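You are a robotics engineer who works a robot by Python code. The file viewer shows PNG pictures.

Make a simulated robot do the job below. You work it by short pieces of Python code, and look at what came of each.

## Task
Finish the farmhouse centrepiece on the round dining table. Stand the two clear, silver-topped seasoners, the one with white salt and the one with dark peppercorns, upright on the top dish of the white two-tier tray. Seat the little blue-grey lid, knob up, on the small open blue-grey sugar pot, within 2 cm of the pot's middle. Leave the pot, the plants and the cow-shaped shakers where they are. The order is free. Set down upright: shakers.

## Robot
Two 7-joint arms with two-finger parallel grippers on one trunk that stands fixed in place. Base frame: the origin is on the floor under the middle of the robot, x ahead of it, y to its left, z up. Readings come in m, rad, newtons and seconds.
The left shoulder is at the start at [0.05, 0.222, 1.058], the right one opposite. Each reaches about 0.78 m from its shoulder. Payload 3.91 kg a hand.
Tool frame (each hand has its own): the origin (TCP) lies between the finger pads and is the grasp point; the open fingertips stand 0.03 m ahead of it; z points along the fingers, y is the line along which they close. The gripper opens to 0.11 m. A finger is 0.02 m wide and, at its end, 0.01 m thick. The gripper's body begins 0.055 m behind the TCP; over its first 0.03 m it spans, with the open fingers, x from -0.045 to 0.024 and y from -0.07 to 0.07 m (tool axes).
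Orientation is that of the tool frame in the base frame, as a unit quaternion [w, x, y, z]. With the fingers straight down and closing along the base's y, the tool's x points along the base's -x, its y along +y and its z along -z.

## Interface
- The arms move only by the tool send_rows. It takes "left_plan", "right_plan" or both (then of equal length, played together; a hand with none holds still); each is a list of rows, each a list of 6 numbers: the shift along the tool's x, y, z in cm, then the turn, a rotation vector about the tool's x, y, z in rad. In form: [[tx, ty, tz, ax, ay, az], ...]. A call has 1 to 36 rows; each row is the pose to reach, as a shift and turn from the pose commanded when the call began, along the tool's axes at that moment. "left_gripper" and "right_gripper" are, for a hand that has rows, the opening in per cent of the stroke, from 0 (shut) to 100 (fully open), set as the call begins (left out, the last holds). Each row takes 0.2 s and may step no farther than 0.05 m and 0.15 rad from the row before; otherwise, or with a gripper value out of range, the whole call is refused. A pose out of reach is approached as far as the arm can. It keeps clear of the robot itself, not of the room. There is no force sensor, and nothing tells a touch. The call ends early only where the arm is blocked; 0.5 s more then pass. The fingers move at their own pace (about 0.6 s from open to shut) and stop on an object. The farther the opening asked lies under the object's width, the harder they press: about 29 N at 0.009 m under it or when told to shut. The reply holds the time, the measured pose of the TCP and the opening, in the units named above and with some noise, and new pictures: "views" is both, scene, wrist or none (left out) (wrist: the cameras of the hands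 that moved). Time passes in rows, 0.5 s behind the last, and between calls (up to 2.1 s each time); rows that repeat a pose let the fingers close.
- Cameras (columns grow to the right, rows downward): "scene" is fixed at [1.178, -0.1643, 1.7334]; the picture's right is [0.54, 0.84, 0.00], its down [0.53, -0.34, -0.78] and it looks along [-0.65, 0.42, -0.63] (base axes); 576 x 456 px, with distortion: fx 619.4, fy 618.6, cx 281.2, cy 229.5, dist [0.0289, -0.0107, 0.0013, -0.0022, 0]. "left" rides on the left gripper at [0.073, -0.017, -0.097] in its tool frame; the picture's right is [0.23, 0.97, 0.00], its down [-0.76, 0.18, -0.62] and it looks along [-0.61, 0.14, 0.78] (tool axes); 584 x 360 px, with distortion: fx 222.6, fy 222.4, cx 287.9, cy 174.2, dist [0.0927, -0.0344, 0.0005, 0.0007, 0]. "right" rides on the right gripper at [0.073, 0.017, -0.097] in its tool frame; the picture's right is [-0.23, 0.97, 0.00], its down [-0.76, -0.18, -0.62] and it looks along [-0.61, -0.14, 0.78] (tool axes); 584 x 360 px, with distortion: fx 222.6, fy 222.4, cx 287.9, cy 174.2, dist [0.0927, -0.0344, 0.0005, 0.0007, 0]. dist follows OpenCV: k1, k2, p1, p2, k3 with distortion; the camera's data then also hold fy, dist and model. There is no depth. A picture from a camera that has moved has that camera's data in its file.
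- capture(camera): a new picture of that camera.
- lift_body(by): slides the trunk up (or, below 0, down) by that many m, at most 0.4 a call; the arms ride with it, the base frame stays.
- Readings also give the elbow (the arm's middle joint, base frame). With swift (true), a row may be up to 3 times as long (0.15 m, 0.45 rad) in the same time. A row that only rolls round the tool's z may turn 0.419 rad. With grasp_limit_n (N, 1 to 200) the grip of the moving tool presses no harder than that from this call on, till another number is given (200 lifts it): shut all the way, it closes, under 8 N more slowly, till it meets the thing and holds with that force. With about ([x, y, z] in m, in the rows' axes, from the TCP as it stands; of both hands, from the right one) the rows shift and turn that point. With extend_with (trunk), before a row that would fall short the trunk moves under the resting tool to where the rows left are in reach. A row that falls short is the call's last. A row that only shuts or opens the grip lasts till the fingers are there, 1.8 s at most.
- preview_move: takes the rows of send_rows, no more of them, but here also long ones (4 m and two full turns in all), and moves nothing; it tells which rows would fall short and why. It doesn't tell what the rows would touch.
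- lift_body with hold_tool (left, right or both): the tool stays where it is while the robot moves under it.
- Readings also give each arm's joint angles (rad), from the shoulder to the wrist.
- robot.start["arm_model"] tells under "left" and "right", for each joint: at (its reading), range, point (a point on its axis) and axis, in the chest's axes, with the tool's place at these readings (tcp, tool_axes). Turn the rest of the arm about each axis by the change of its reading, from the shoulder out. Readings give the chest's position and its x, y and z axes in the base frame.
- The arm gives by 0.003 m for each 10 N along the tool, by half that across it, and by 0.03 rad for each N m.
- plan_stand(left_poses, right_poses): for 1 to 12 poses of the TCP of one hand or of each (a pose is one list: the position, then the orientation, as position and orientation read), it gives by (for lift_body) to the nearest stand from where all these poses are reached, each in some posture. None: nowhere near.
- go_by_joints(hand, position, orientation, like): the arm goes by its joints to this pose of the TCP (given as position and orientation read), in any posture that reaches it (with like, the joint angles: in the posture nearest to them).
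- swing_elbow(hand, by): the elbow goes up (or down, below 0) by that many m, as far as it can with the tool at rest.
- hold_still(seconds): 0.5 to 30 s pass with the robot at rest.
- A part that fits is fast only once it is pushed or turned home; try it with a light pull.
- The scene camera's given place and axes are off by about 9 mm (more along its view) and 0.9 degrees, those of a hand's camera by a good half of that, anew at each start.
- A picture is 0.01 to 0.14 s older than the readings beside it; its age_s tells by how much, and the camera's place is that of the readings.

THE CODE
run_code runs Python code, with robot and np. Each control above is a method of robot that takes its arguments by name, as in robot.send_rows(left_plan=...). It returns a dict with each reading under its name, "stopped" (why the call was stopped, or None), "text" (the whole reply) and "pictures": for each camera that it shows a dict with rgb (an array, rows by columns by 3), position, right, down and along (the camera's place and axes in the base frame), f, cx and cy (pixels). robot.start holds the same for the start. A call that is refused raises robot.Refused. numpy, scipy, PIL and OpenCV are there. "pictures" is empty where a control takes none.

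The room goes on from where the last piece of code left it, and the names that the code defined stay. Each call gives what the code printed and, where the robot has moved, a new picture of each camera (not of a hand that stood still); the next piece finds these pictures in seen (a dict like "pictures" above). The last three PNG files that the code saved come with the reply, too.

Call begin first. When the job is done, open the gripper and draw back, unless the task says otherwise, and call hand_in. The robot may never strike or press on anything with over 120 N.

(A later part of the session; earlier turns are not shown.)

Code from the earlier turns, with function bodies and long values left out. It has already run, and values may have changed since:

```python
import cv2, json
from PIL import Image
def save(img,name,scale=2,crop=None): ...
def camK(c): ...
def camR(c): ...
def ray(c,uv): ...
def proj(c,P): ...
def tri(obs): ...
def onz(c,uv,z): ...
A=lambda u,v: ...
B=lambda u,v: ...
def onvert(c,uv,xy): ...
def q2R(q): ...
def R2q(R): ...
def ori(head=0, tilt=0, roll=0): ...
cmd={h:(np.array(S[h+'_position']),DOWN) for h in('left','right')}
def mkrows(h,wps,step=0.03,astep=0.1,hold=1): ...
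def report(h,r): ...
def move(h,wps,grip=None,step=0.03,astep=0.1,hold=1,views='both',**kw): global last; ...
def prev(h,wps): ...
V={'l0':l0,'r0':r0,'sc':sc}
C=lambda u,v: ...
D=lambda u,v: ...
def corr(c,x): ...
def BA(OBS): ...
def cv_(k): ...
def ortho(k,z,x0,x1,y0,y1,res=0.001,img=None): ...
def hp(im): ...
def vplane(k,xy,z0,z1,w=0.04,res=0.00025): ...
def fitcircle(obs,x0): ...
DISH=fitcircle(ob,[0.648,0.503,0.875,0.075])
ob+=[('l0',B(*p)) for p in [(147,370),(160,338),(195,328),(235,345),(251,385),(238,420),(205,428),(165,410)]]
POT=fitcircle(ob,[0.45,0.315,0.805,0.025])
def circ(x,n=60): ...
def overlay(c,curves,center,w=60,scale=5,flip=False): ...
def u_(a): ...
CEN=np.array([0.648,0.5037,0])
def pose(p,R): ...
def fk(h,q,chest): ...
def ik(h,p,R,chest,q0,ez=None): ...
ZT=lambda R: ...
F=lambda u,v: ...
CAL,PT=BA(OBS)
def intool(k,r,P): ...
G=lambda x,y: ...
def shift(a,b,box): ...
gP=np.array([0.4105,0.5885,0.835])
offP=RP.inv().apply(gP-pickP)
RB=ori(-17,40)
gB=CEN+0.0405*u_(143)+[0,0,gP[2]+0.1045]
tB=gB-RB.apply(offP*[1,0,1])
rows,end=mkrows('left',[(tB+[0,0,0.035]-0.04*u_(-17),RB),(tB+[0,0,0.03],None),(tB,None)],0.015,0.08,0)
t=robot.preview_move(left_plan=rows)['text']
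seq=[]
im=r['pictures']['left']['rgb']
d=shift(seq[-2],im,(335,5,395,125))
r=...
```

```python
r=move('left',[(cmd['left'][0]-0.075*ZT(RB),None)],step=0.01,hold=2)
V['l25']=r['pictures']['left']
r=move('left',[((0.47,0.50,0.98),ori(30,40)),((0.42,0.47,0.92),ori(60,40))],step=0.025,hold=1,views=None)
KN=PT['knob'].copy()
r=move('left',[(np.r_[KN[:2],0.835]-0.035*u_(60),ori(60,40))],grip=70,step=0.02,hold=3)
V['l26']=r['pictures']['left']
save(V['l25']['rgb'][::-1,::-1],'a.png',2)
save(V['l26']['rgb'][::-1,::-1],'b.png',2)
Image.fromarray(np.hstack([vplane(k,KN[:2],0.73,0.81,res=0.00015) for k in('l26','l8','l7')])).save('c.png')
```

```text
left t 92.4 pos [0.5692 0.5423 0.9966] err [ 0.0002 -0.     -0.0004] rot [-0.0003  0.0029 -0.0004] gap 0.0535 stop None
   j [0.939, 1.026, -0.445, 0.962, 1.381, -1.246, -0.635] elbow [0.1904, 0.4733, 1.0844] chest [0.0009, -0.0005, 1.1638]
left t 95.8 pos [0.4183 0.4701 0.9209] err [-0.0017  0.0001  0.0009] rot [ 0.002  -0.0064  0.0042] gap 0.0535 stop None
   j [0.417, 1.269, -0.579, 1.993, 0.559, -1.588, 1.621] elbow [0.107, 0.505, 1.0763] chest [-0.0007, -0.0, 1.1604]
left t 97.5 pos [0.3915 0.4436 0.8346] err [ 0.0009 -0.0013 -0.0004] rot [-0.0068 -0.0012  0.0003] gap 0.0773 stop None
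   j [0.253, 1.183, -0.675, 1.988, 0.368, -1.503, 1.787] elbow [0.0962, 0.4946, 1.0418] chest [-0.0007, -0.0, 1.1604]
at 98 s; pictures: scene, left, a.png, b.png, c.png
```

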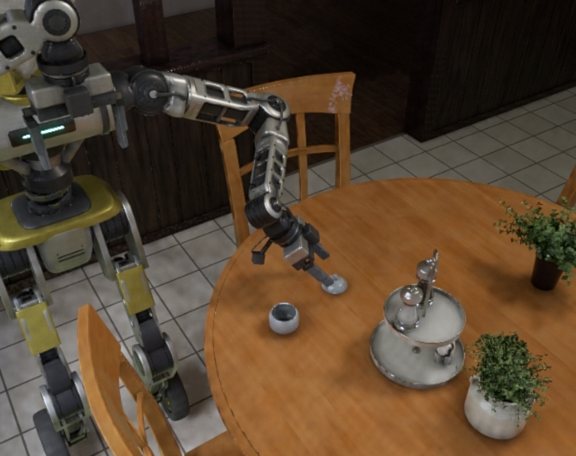

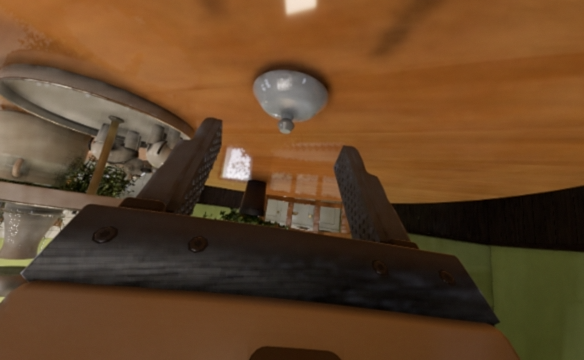

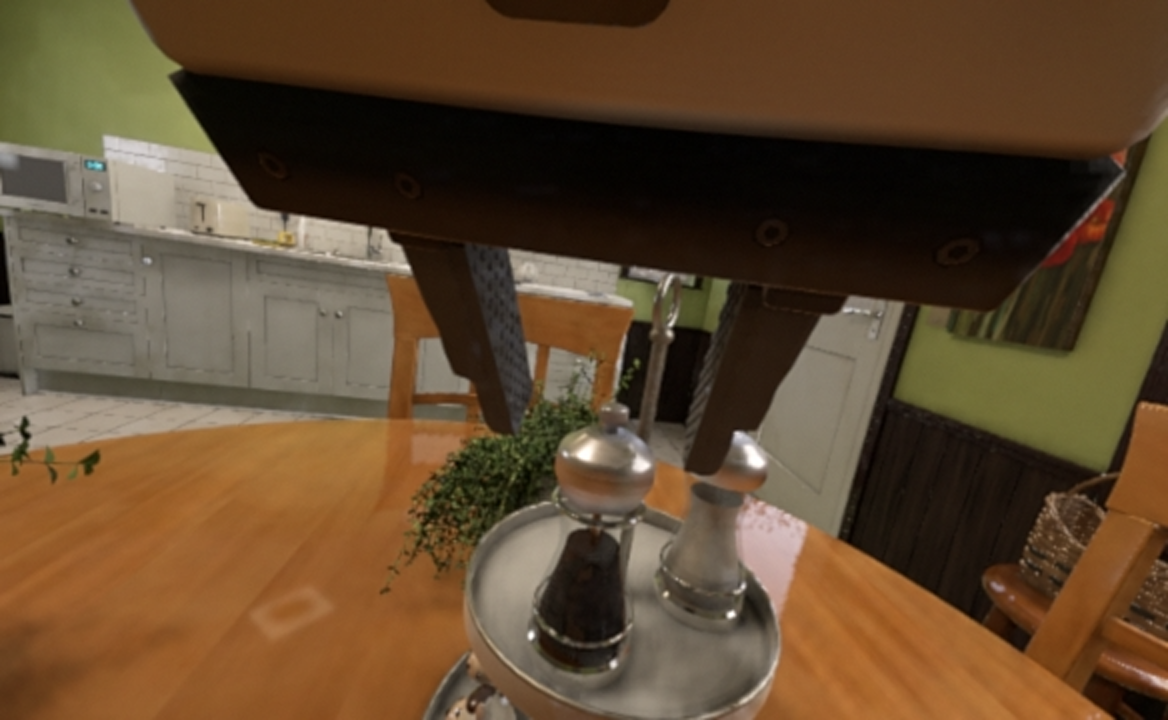

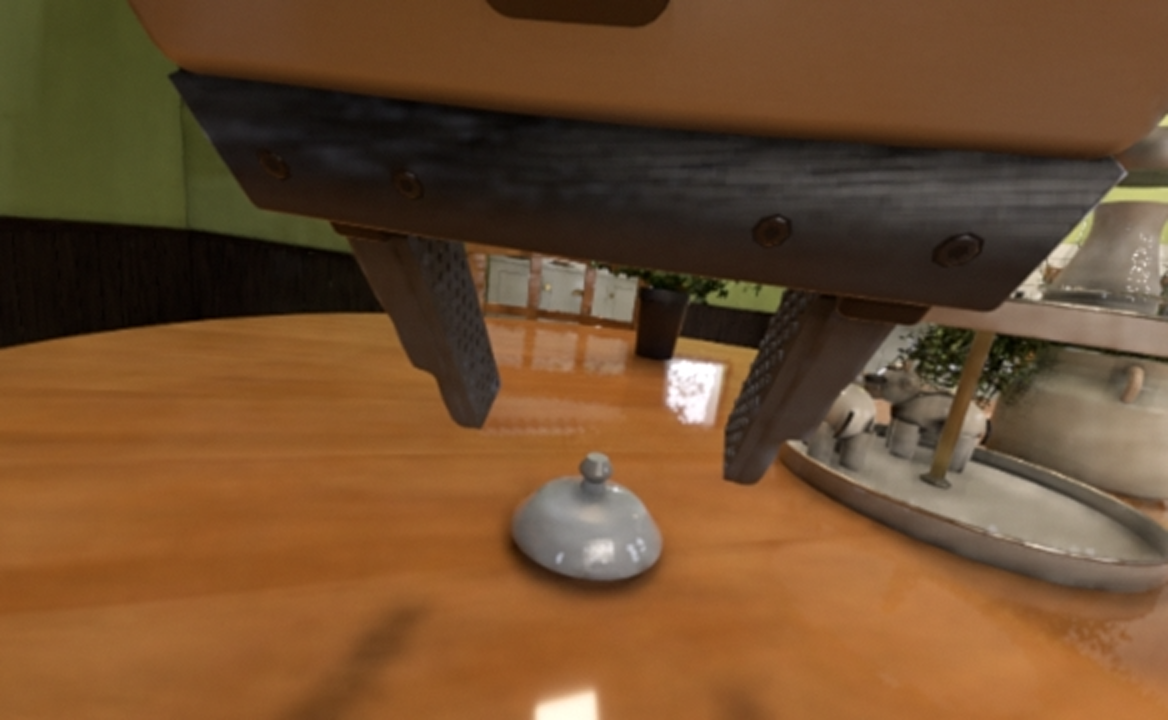

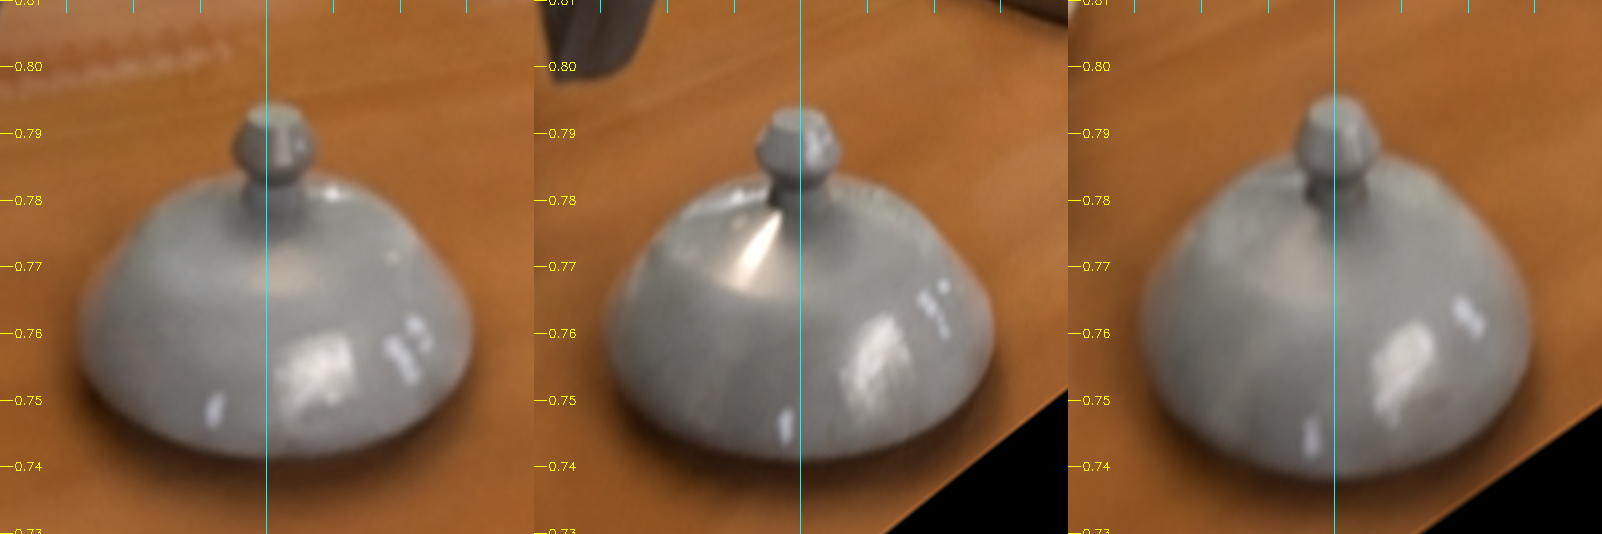

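```python
RL=ori(20,0)
KN=np.array([0.4086,0.4750,0.7875])
r=move('left',[(np.r_[KN[:2],0.87],ori(40,20)),(np.r_[KN[:2],0.86],RL),(np.r_[KN[:2],0.835],RL)],grip=30,step=0.015,hold=3)
V['l27']=r['pictures']['left']
save(V['l27']['rgb'][::-1,::-1],'b.png',2)
Image.fromarray(np.hstack([overlay(cv_('l27'),[circ([*KN[:2],0.762,0.029]),circ([*KN[:2],0.7925,0.004],8)],KN,70,6,True),overlay(cv_('l26'),[circ([*KN[:2],0.762,0.029]),circ([*KN[:2],0.7925,0.004],8)],KN,70,6,True)])).save('a.png')
```

```text
left t 100.6 pos [0.4083 0.4742 0.8349] err [-0.0003 -0.0008 -0.0001] rot [-0.0039 -0.0007  0.0026] gap 0.0327 stop None
   j [0.492, 1.187, -0.6, 1.485, 1.243, -1.47, 0.483] elbow [0.1214, 0.4942, 1.0606] chest [-0.0007, -0.0, 1.1604]
at 101 s; pictures: scene, left, b.png, a.png
```

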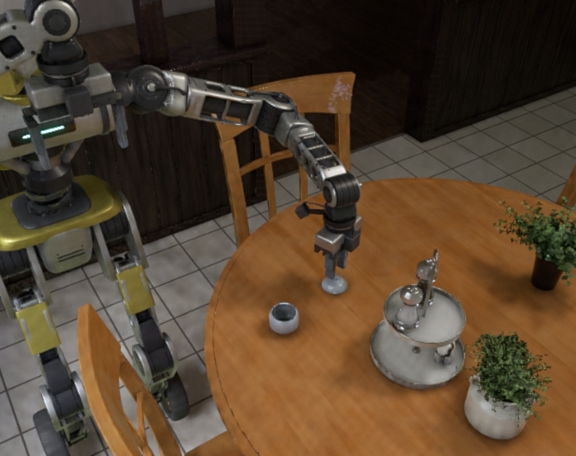

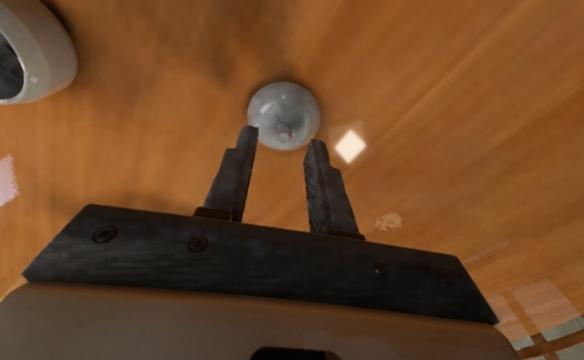

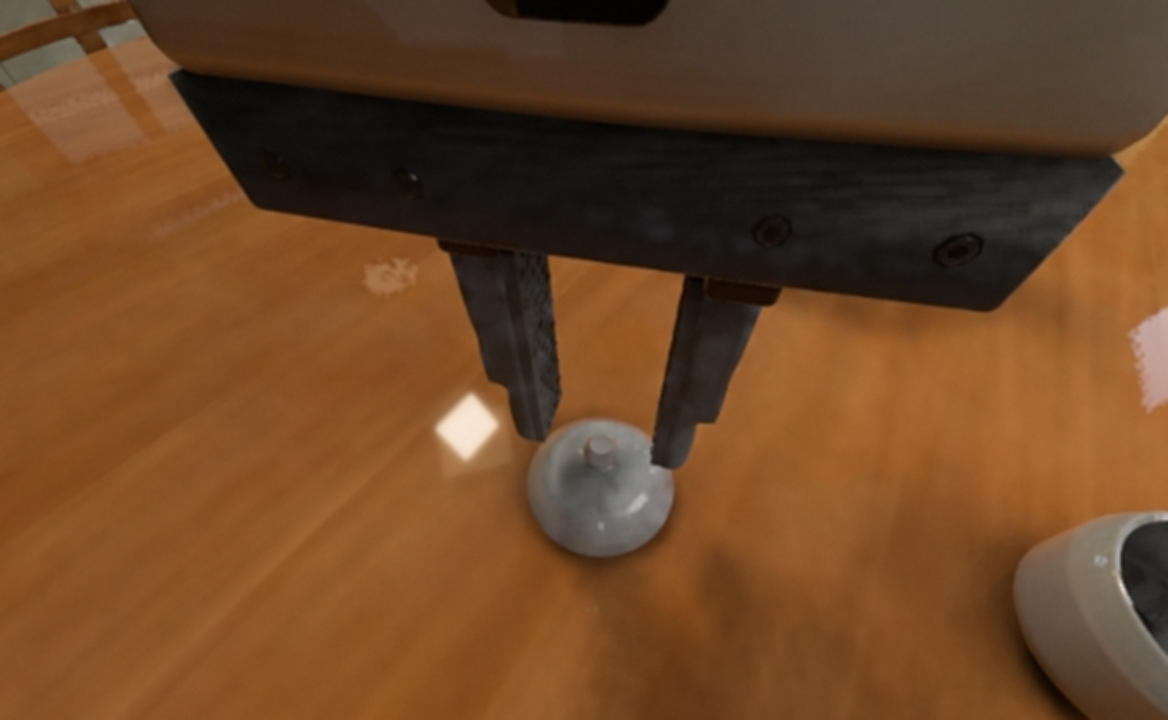

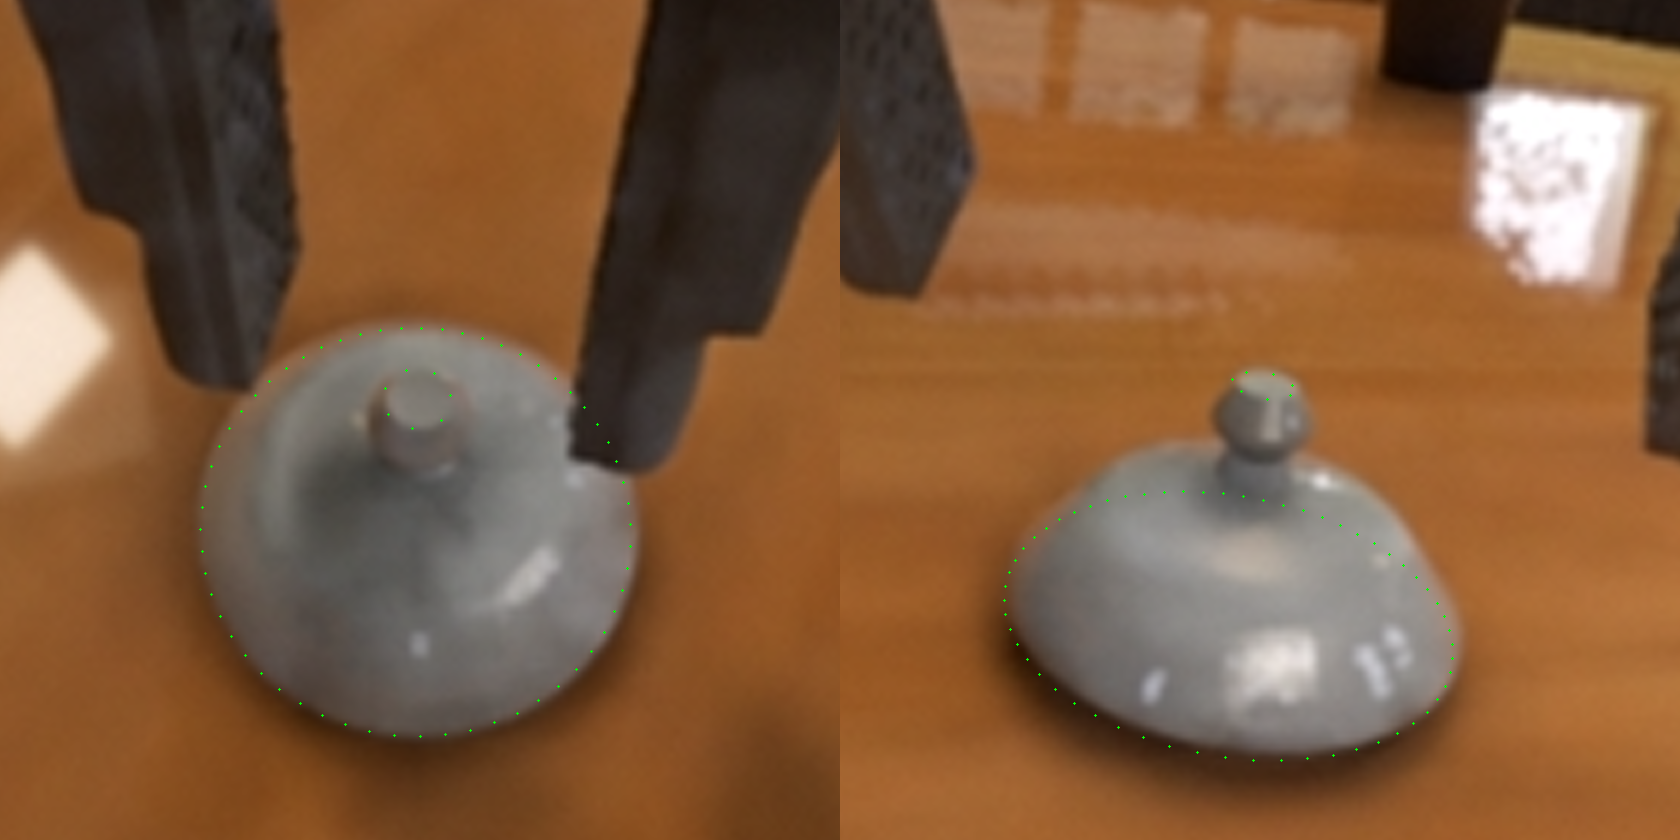

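```python
r=move('left',[(np.r_[KN[:2],0.88],RL),(np.r_[POT[:2],0.88],RL),(np.r_[POT[:2],0.872],RL)],grip=60,step=0.025,hold=3)
V['l28']=r['pictures']['left']
Image.fromarray(overlay(cv_('l28'),[circ(POT),[POT[:3]]],POT[:3],70,7,False)).save('a.png')
print(np.round(proj(cv_('l28'),POT[:3])[0]))
```

```text
left t 103.3 pos [0.4532 0.3124 0.8728] err [ 0.0006 -0.0008  0.0008] rot [-0.0039 -0.0007  0.0026] gap 0.0659 stop None
   j [0.73, 0.869, -0.717, 1.663, 1.079, -1.742, 0.876] elbow [0.1959, 0.4422, 1.024] chest [0.0002, 0.0001, 1.1629]
[283. 121.]
at 103 s; pictures: scene, left, a.png
```

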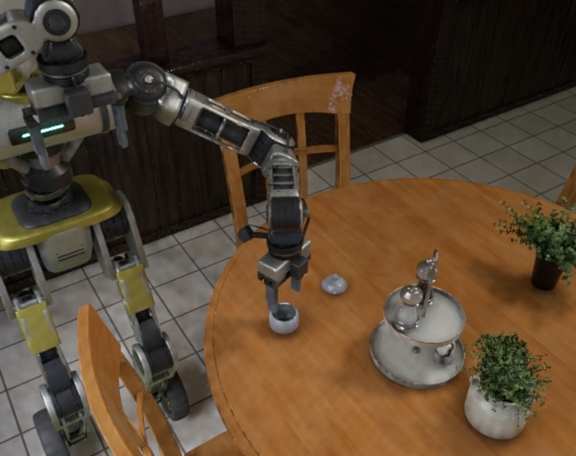

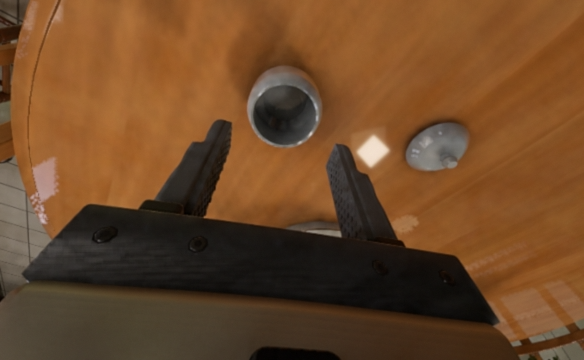

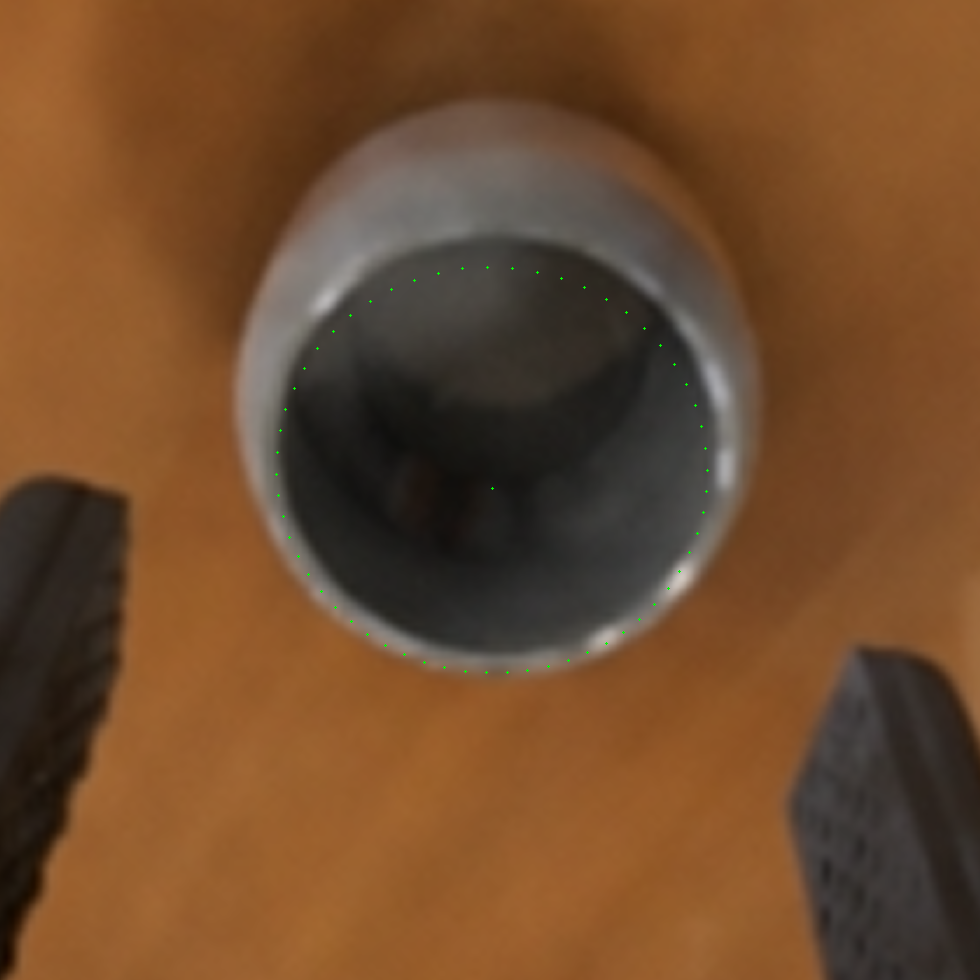

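```python
ob28=[('l28',(213+x/7,51+y/7)) for x,y in [(495,235),(600,258),(680,330),(716,450),(690,545),(610,625),(495,653),(380,620),(300,545),(278,440),(310,330),(390,260)]]
POT2=fitcircle(ob+ob28,POT)
r=move('left',[(np.r_[POT[:2],0.872]-0.02*u_(20),ori(20,40))],step=0.025,hold=3)
V['l29']=r['pictures']['left']
Image.fromarray(np.hstack([overlay(cv_(k),[circ(POT2),[POT2[:3]]],POT[:3],60,7,False) for k in('l28','l29')])).save('a.png')
print(np.round(proj(cv_('l29'),POT[:3])[0]))
```

```text
[0.4502 0.3127 0.8015 0.025 ] rms 0.0008
left t 105.4 pos [0.433  0.3073 0.8728] err [-0.0008  0.0009  0.0008] rot [-0.0054  0.0003  0.0064] gap 0.0659 stop None
   j [0.386, 1.068, -0.759, 2.173, 0.347, -1.367, 1.299] elbow [0.1227, 0.4772, 1.0241] chest [0.0002, 0.0, 1.1629]
[292.  83.]
at 105 s; pictures: scene, left, a.png
```

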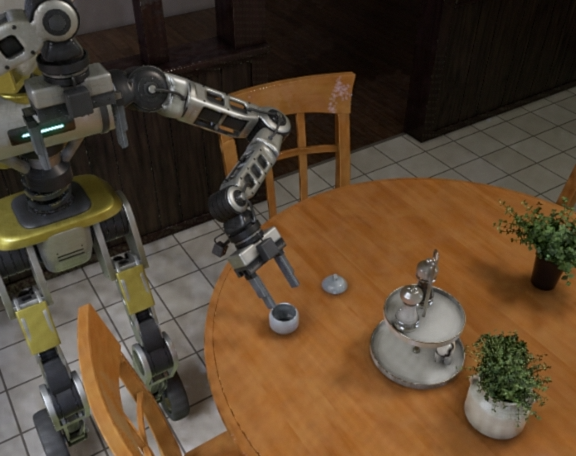

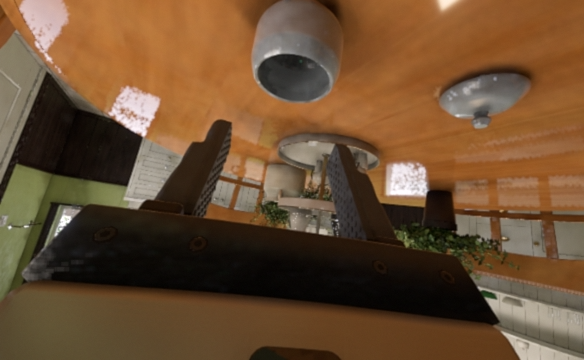

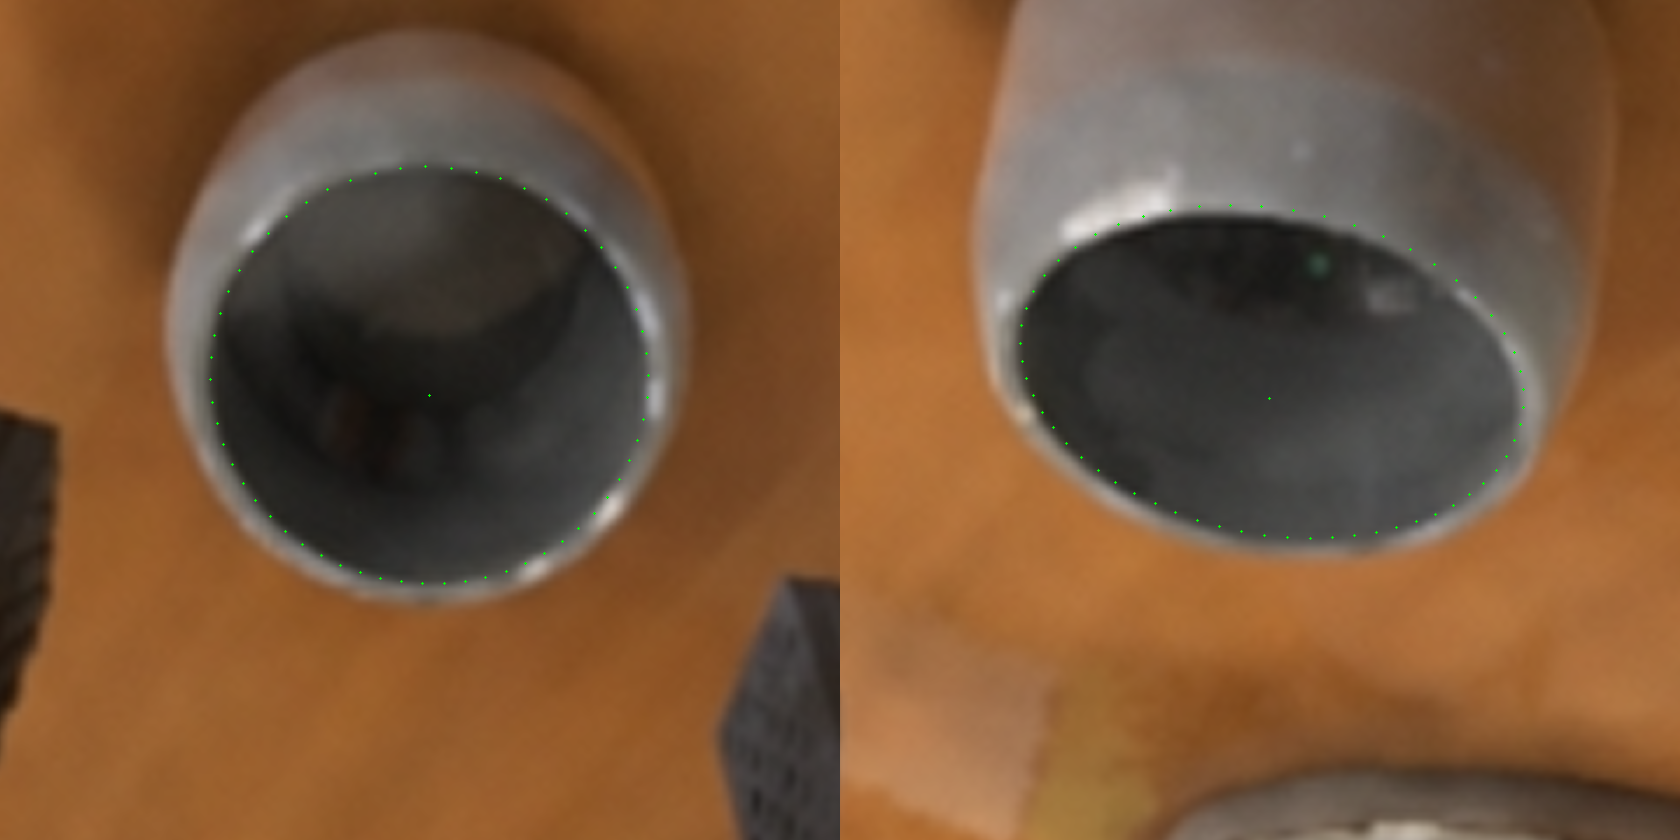

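```python
r=move('left',[(np.r_[0.43,0.38,0.88],ori(20,15)),(np.r_[KN[:2],0.87],RL),(np.r_[KN[:2],0.835],RL)],grip=28,step=0.025,hold=1,views=None)
r=move('left',[(np.r_[KN[:2],0.8115],RL)],step=0.008,hold=3)
V['l30']=r['pictures']['left']
print(intool('l30',r,KN))
Image.fromarray(np.hstack([overlay(cv_('l30'),[circ([*KN[:2],0.762,0.029]),circ([*KN[:2],0.7925,0.004],8)],KN,70,6,True),overlay(corr(r['pictures']['scene'],CAL['s']),[],KN,42,10,False)])).save('a.png')
```

```text
left t 108.2 pos [0.4077 0.4746 0.8364] err [-0.0009 -0.0004  0.0014] rot [0.002  0.0003 0.0006] gap 0.0306 stop None
   j [0.545, 1.203, -0.677, 1.48, 1.265, -1.449, 0.49] elbow [0.1274, 0.4919, 1.0695] chest [-0.0, 0.0003, 1.1616]
left t 109.4 pos [0.408  0.4753 0.8113] err [-0.0006  0.0003 -0.0002] rot [0.002  0.0003 0.0006] gap 0.0306 stop None
   j [0.513, 1.171, -0.691, 1.438, 1.241, -1.396, 0.475] elbow [0.1255, 0.491, 1.0567] chest [-0.0, 0.0004, 1.1617]
[-0.0005 -0.0005  0.0238]
at 109 s; pictures: scene, left, a.png
```

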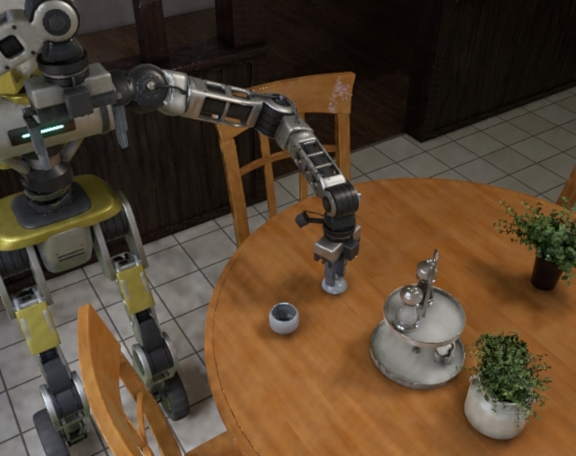

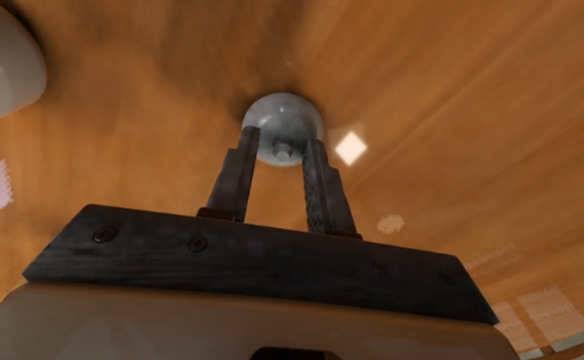

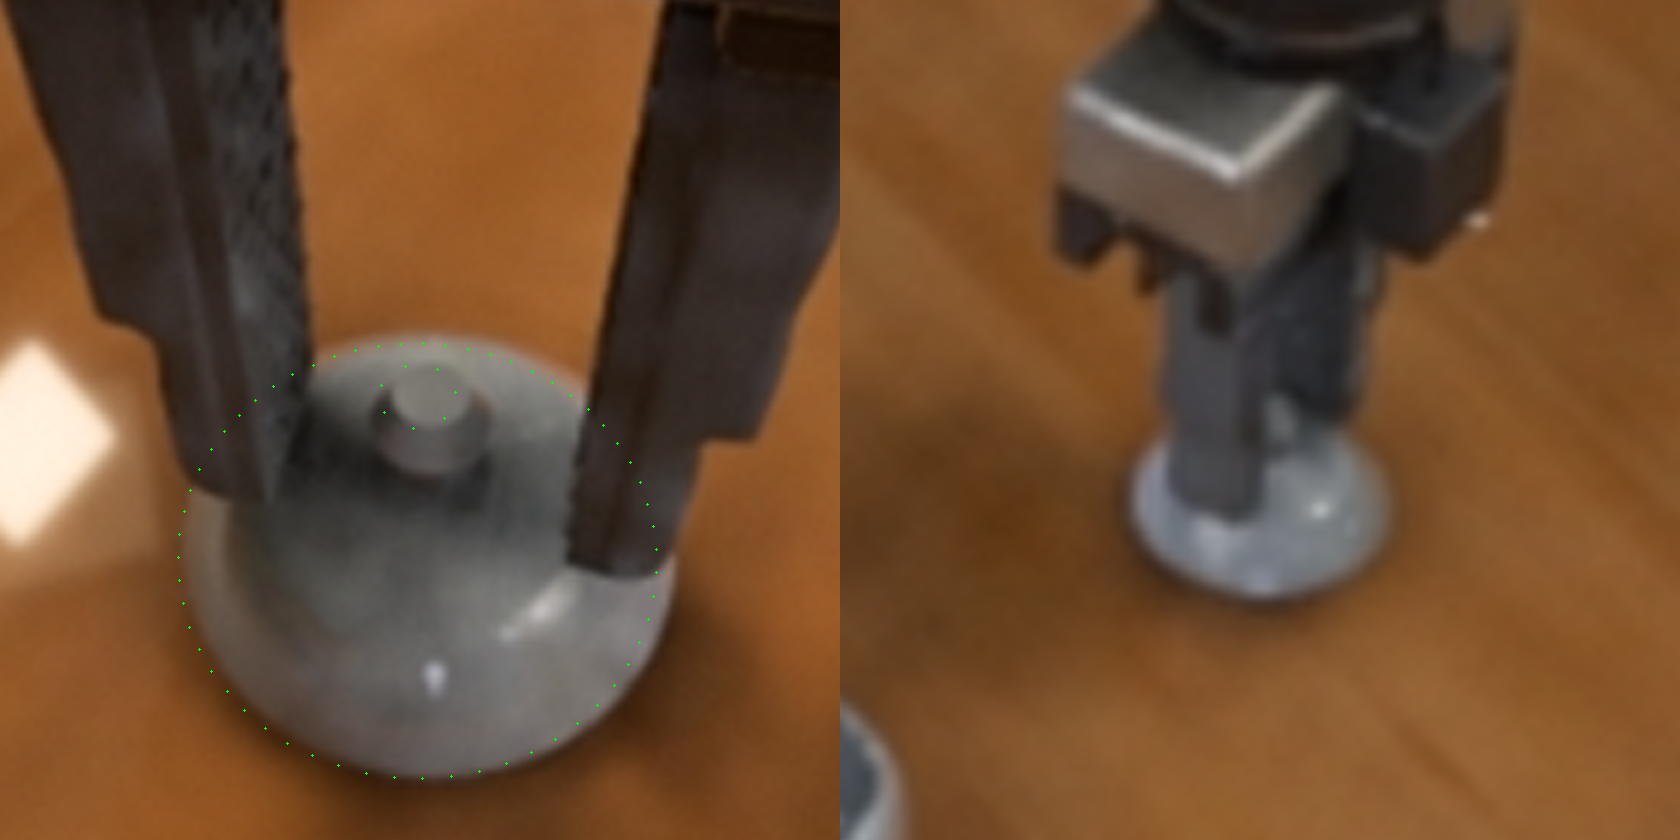

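```python
r=move('left',[(cmd['left'][0],None)],grip=0,hold=4,grasp_limit_n=20)
seq=[V['l30']['rgb'],r['pictures']['left']['rgb']];pickL=np.array(r['left_position']);pickLcmd=cmd['left'][0].copy()
if 0.007<r['left_finger_gap']<0.016:
    r=move('left',[(pickLcmd+[0,0,0.012],None)],step=0.004,hold=3)
    seq.append(r['pictures']['left']['rgb']);V['l31']=r['pictures']['left']
    print(shift(seq[1],seq[2],(250,88,320,122)))
save(np.hstack([im[::-1,::-1][160:290,240:360] for im in seq]),'a.png',4.5)
```

```text
left t 111.4 pos [0.408  0.4754 0.8116] err [-0.0006  0.0004  0.0001] rot [0.002  0.0003 0.0006] gap 0.011 stop None
   j [0.513, 1.171, -0.691, 1.438, 1.241, -1.396, 0.476] elbow [0.1255, 0.491, 1.0567] chest [-0.0, 0.0004, 1.1617]
left t 112.9 pos [0.4084 0.4736 0.8231] err [-0.0002 -0.0014 -0.0004] rot [0.002  0.0003 0.0006] gap 0.011 stop None
   j [0.524, 1.189, -0.681, 1.463, 1.253, -1.421, 0.483] elbow [0.1269, 0.4953, 1.0655] chest [-0.0, 0.0004, 1.1617]
[ 0.7  -0.81]
at 113 s; pictures: scene, left, a.png
```

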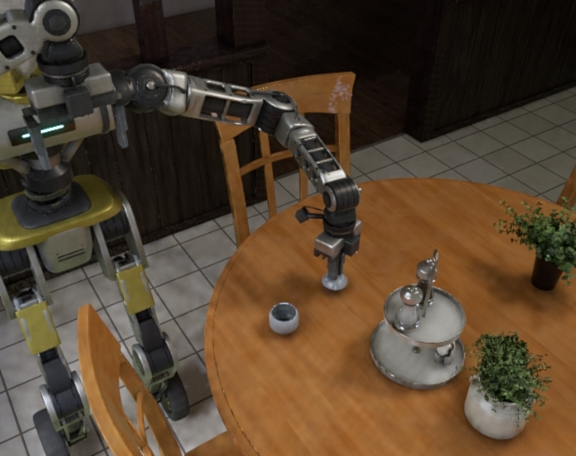

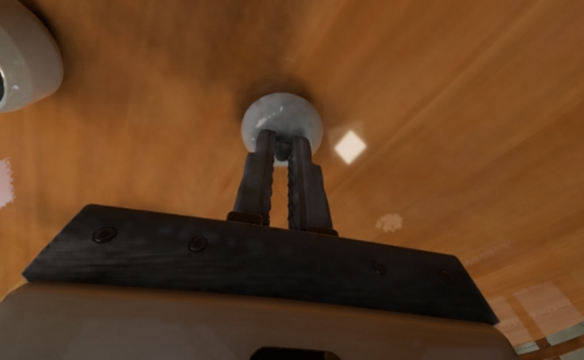

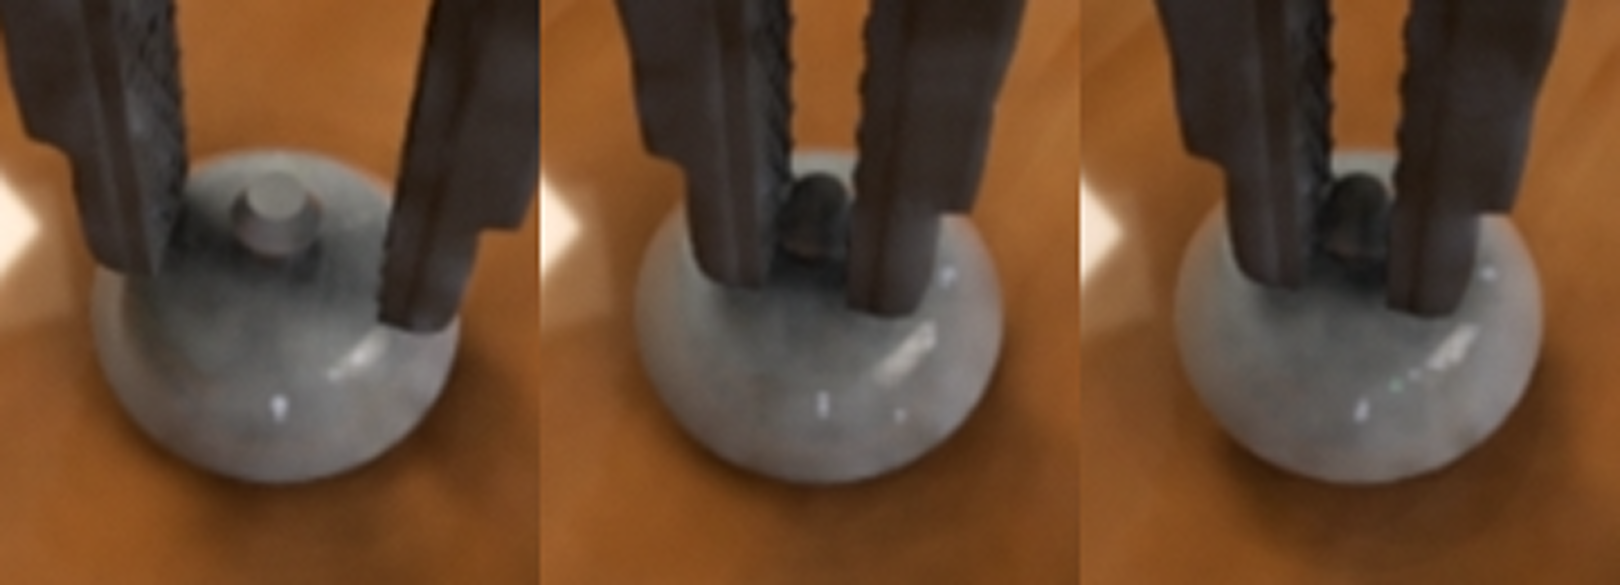

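```python
tL=np.r_[POT2[:2]-0.0005*u_(20)[:2],pickL[2]]
r=move('left',[(pickLcmd+[0,0,0.075],None),(tL+[0,0,0.075],None),(tL+[0,0,0.055],None)],step=0.015,hold=3)
V['l32']=r['pictures']['left'];V['s32']=r['pictures']['scene']
p=np.array(r['left_position']);zr=0.762+p[2]-pickL[2]
cur=[circ([*POT2[:2],zr,0.029]),circ([*POT2[:2],0.79,0.0325],30)]
Image.fromarray(np.hstack([overlay(cv_('l32'),cur,POT2[:3],60,7,True),overlay(cv_('s32'),cur,POT2[:3],35,12,False)])).save('a.png')
```

```text
left t 117.4 pos [0.4496 0.311  0.8663] err [-0.0001 -0.0015 -0.0003] rot [0.002  0.0003 0.0006] gap 0.011 stop None
   j [0.735, 0.883, -0.75, 1.667, 1.089, -1.717, 0.885] elbow [0.1974, 0.441, 1.0215] chest [-0.0, 0.0004, 1.1617]
at 117 s; pictures: scene, left, a.png
```

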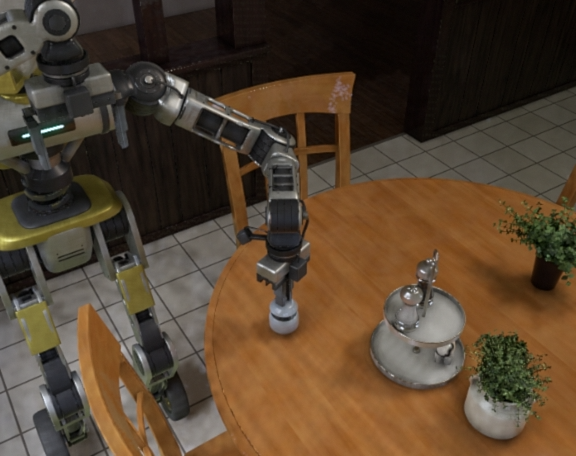

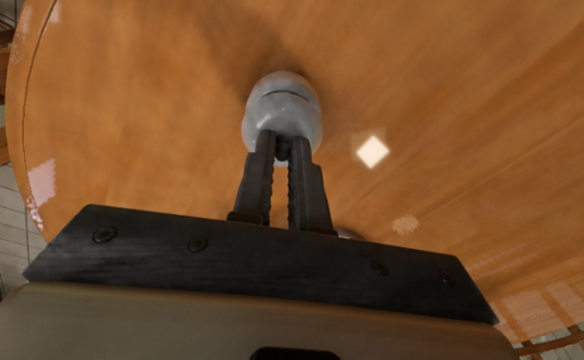

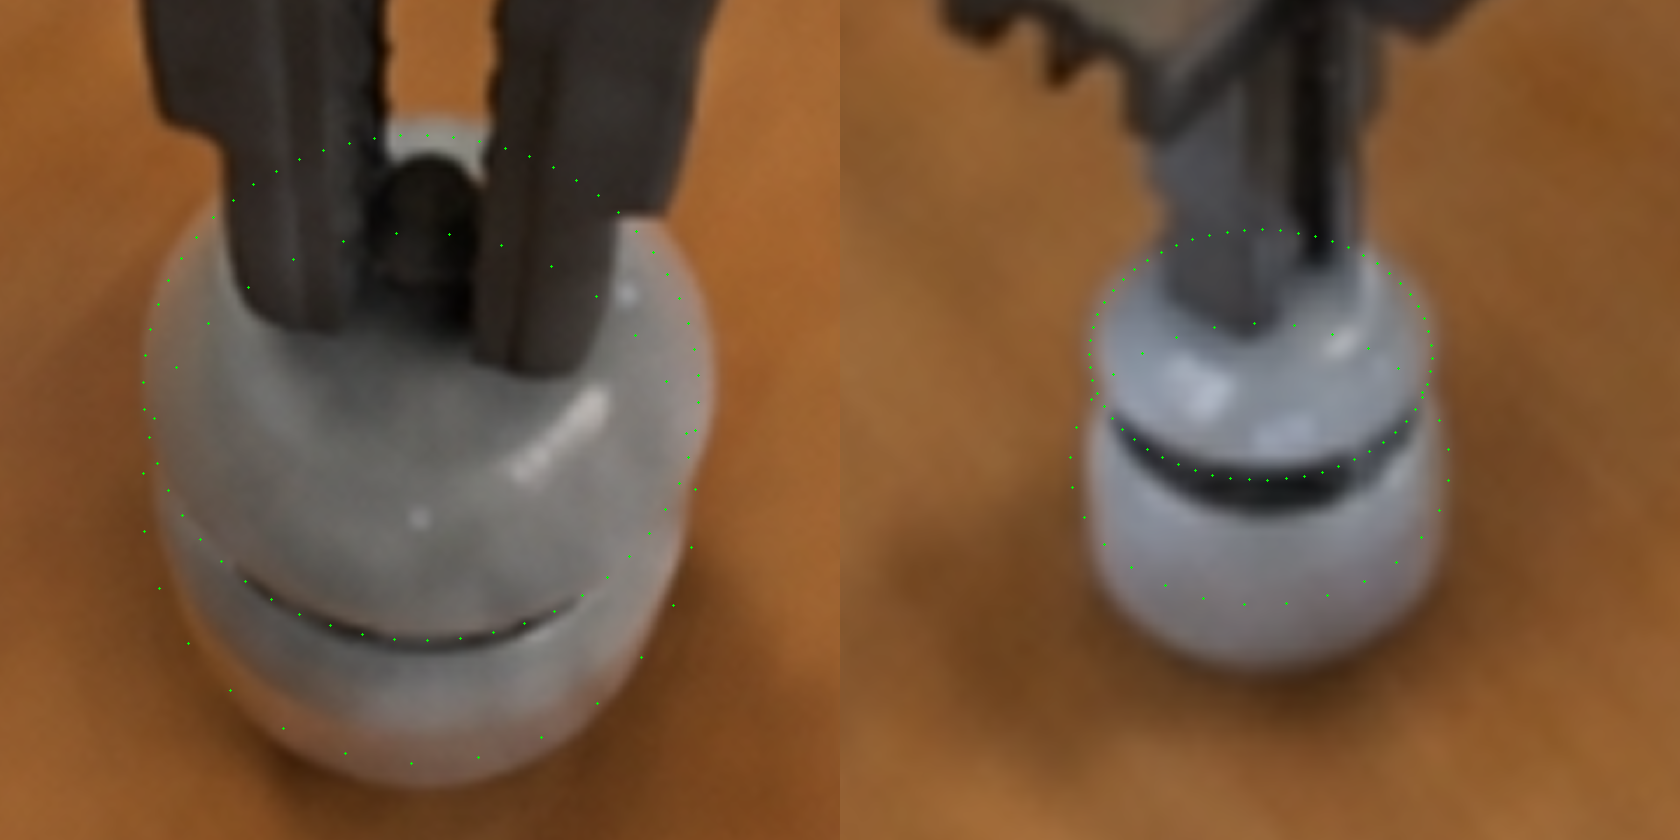

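```python
tL=tL+[0,0.0006,0]
seq=[];sq=[]
for dz in (0.049,0.046,0.044,0.042):
    r=move('left',[(tL+[0,0,dz],None)],step=0.004,hold=3)
    seq.append(r['pictures']['left']['rgb']);sq.append(r['pictures']['scene']['rgb'])
    if len(seq)>1:
        a=shift(seq[-2],seq[-1],(255,62,315,88));b=shift(seq[0],seq[-1],(236,118,328,165));print(dz,'pot',a,'lid',b)
        if a is not None and abs(a[1])<0.25: break
Image.fromarray(np.vstack([np.hstack([cv2.resize(im[::-1,::-1][190:300,250:350].copy(),None,fx=4,fy=4,interpolation=cv2.INTER_CUBIC) for im in seq]),np.hstack([cv2.resize(im[290:340,259:309].copy(),None,fx=8,fy=8,interpolation=cv2.INTER_CUBIC) for im in sq])])).save('a.png')
```

```text
left t 118.5 pos [0.4492 0.313  0.8604] err [-0.0005 -0.0001 -0.0002] rot [0.002  0.0003 0.0006] gap 0.011 stop None
   j [0.728, 0.88, -0.754, 1.662, 1.082, -1.707, 0.881] elbow [0.1945, 0.443, 1.0208] chest [-0.0, 0.0004, 1.1617]
left t 119.4 pos [0.4512 0.3138 0.8566] err [ 0.0015  0.0007 -0.001 ] rot [0.002  0.0003 0.0006] gap 0.011 stop None
   j [0.723, 0.878, -0.756, 1.655, 1.077, -1.698, 0.88] elbow [0.1945, 0.4414, 1.0207] chest [-0.0, 0.0004, 1.1617]
0.046 pot [-0.51  1.05] lid [0.   0.03]
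left t 120.5 pos [0.45   0.312  0.8558] err [ 0.0003 -0.0011  0.0002] rot [0.002  0.0003 0.0006] gap 0.011 stop None
   j [0.721, 0.876, -0.757, 1.653, 1.075, -1.695, 0.878] elbow [0.192, 0.4436, 1.0161] chest [-0.0, 0.0004, 1.1617]
0.044 pot [-0.04  0.49] lid [-0.05 -0.01]
left t 121.4 pos [0.4497 0.3141 0.8542] err [-0.      0.001   0.0006] rot [0.002  0.0003 0.0006] gap 0.011 stop None
   j [0.717, 0.874, -0.759, 1.649, 1.072, -1.689, 0.876] elbow [0.1921, 0.4423, 1.0178] chest [-0.0, 0.0004, 1.1617]
0.042 pot [-0.06  0.88] lid [-0.06 -0.07]
at 121 s; pictures: scene, left, a.png
```

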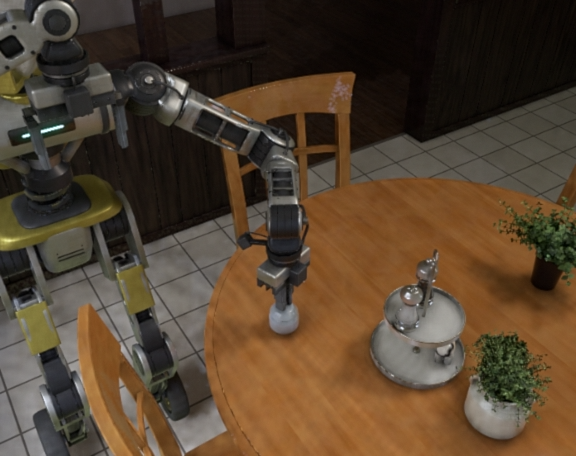

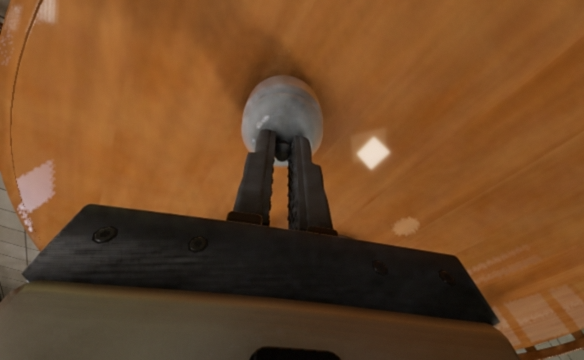

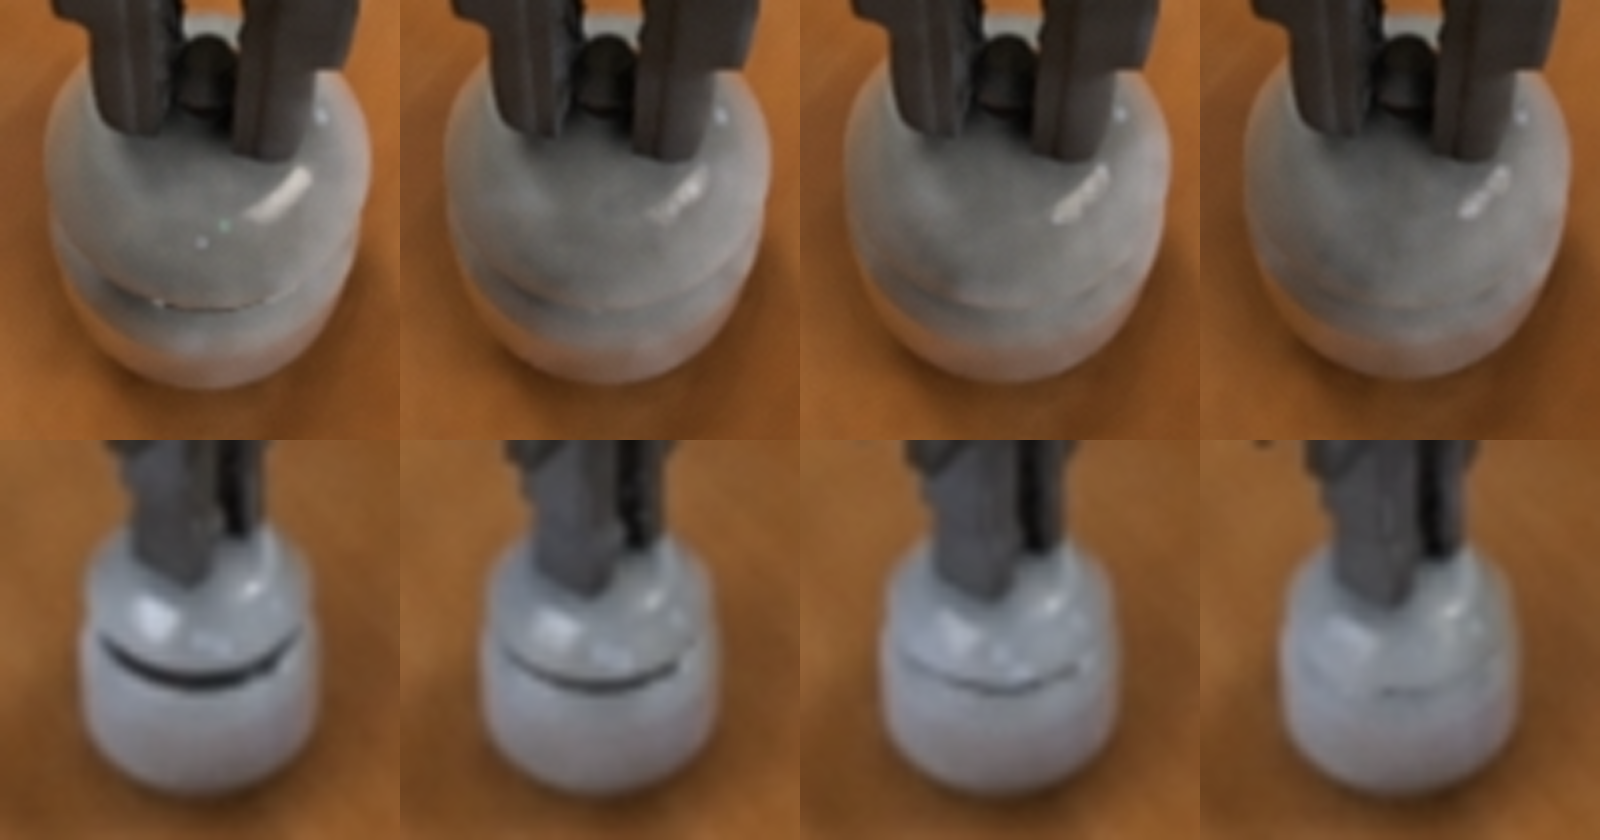

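```python
n0=len(seq)
for dz in (0.0405,0.039,0.0375,0.036):
    r=move('left',[(tL+[0,0,dz],None)],step=0.004,hold=3)
    seq.append(r['pictures']['left']['rgb']);sq.append(r['pictures']['scene']['rgb'])
    a=shift(seq[-2],seq[-1],(255,62,315,88));b=shift(seq[0],seq[-1],(236,118,328,165));c=shift(seq[-2],seq[-1],(0,0,60,200));print(dz,'pot',a,'lid',b,'table edge',c)
    if (a is not None and abs(a[1])<0.25) or r['left_position'][2]-cmd['left'][0][2]>0.002: break
Image.fromarray(np.vstack([np.hstack([cv2.resize(im[::-1,::-1][190:300,250:350].copy(),None,fx=4,fy=4,interpolation=cv2.INTER_CUBIC) for im in seq[-4:]]),np.hstack([cv2.resize(im[290:340,259:309].copy(),None,fx=8,fy=8,interpolation=cv2.INTER_CUBIC) for im in sq[-4:]])])).save('a.png')
```

```text
left t 122.3 pos [0.4492 0.314  0.8525] err [-0.0005  0.0009  0.0004] rot [0.002  0.0003 0.0006] gap 0.011 stop None
   j [0.712, 0.878, -0.759, 1.651, 1.072, -1.686, 0.876] elbow [0.194, 0.44, 1.0197] chest [-0.0, 0.0004, 1.1617]
0.0405 pot [-1.53  1.27] lid [-0.1  -0.12] table edge [-1.77  0.06]
left t 123.2 pos [0.4481 0.3132 0.8509] err [-0.0016  0.0001  0.0003] rot [0.002  0.0003 0.0006] gap 0.011 stop None
   j [0.71, 0.876, -0.759, 1.648, 1.07, -1.682, 0.874] elbow [0.194, 0.44, 1.0197] chest [-0.0, 0.0004, 1.1617]
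0.039 pot [-0.44  0.32] lid [-0.   -0.05] table edge [-1.66  0.01]
left t 124.1 pos [0.4514 0.3124 0.8493] err [ 0.0017 -0.0007  0.0002] rot [0.002  0.0003 0.0006] gap 0.0109 stop None
   j [0.712, 0.873, -0.763, 1.642, 1.066, -1.682, 0.873] elbow [0.1926, 0.4392, 1.0179] chest [-0.0001, 0.0004, 1.1617]
0.0375 pot [ 0.86 -0.09] lid [-0.01 -0.01] table edge [-0.53 -0.13]
at 124 s; pictures: scene, left, a.png
```

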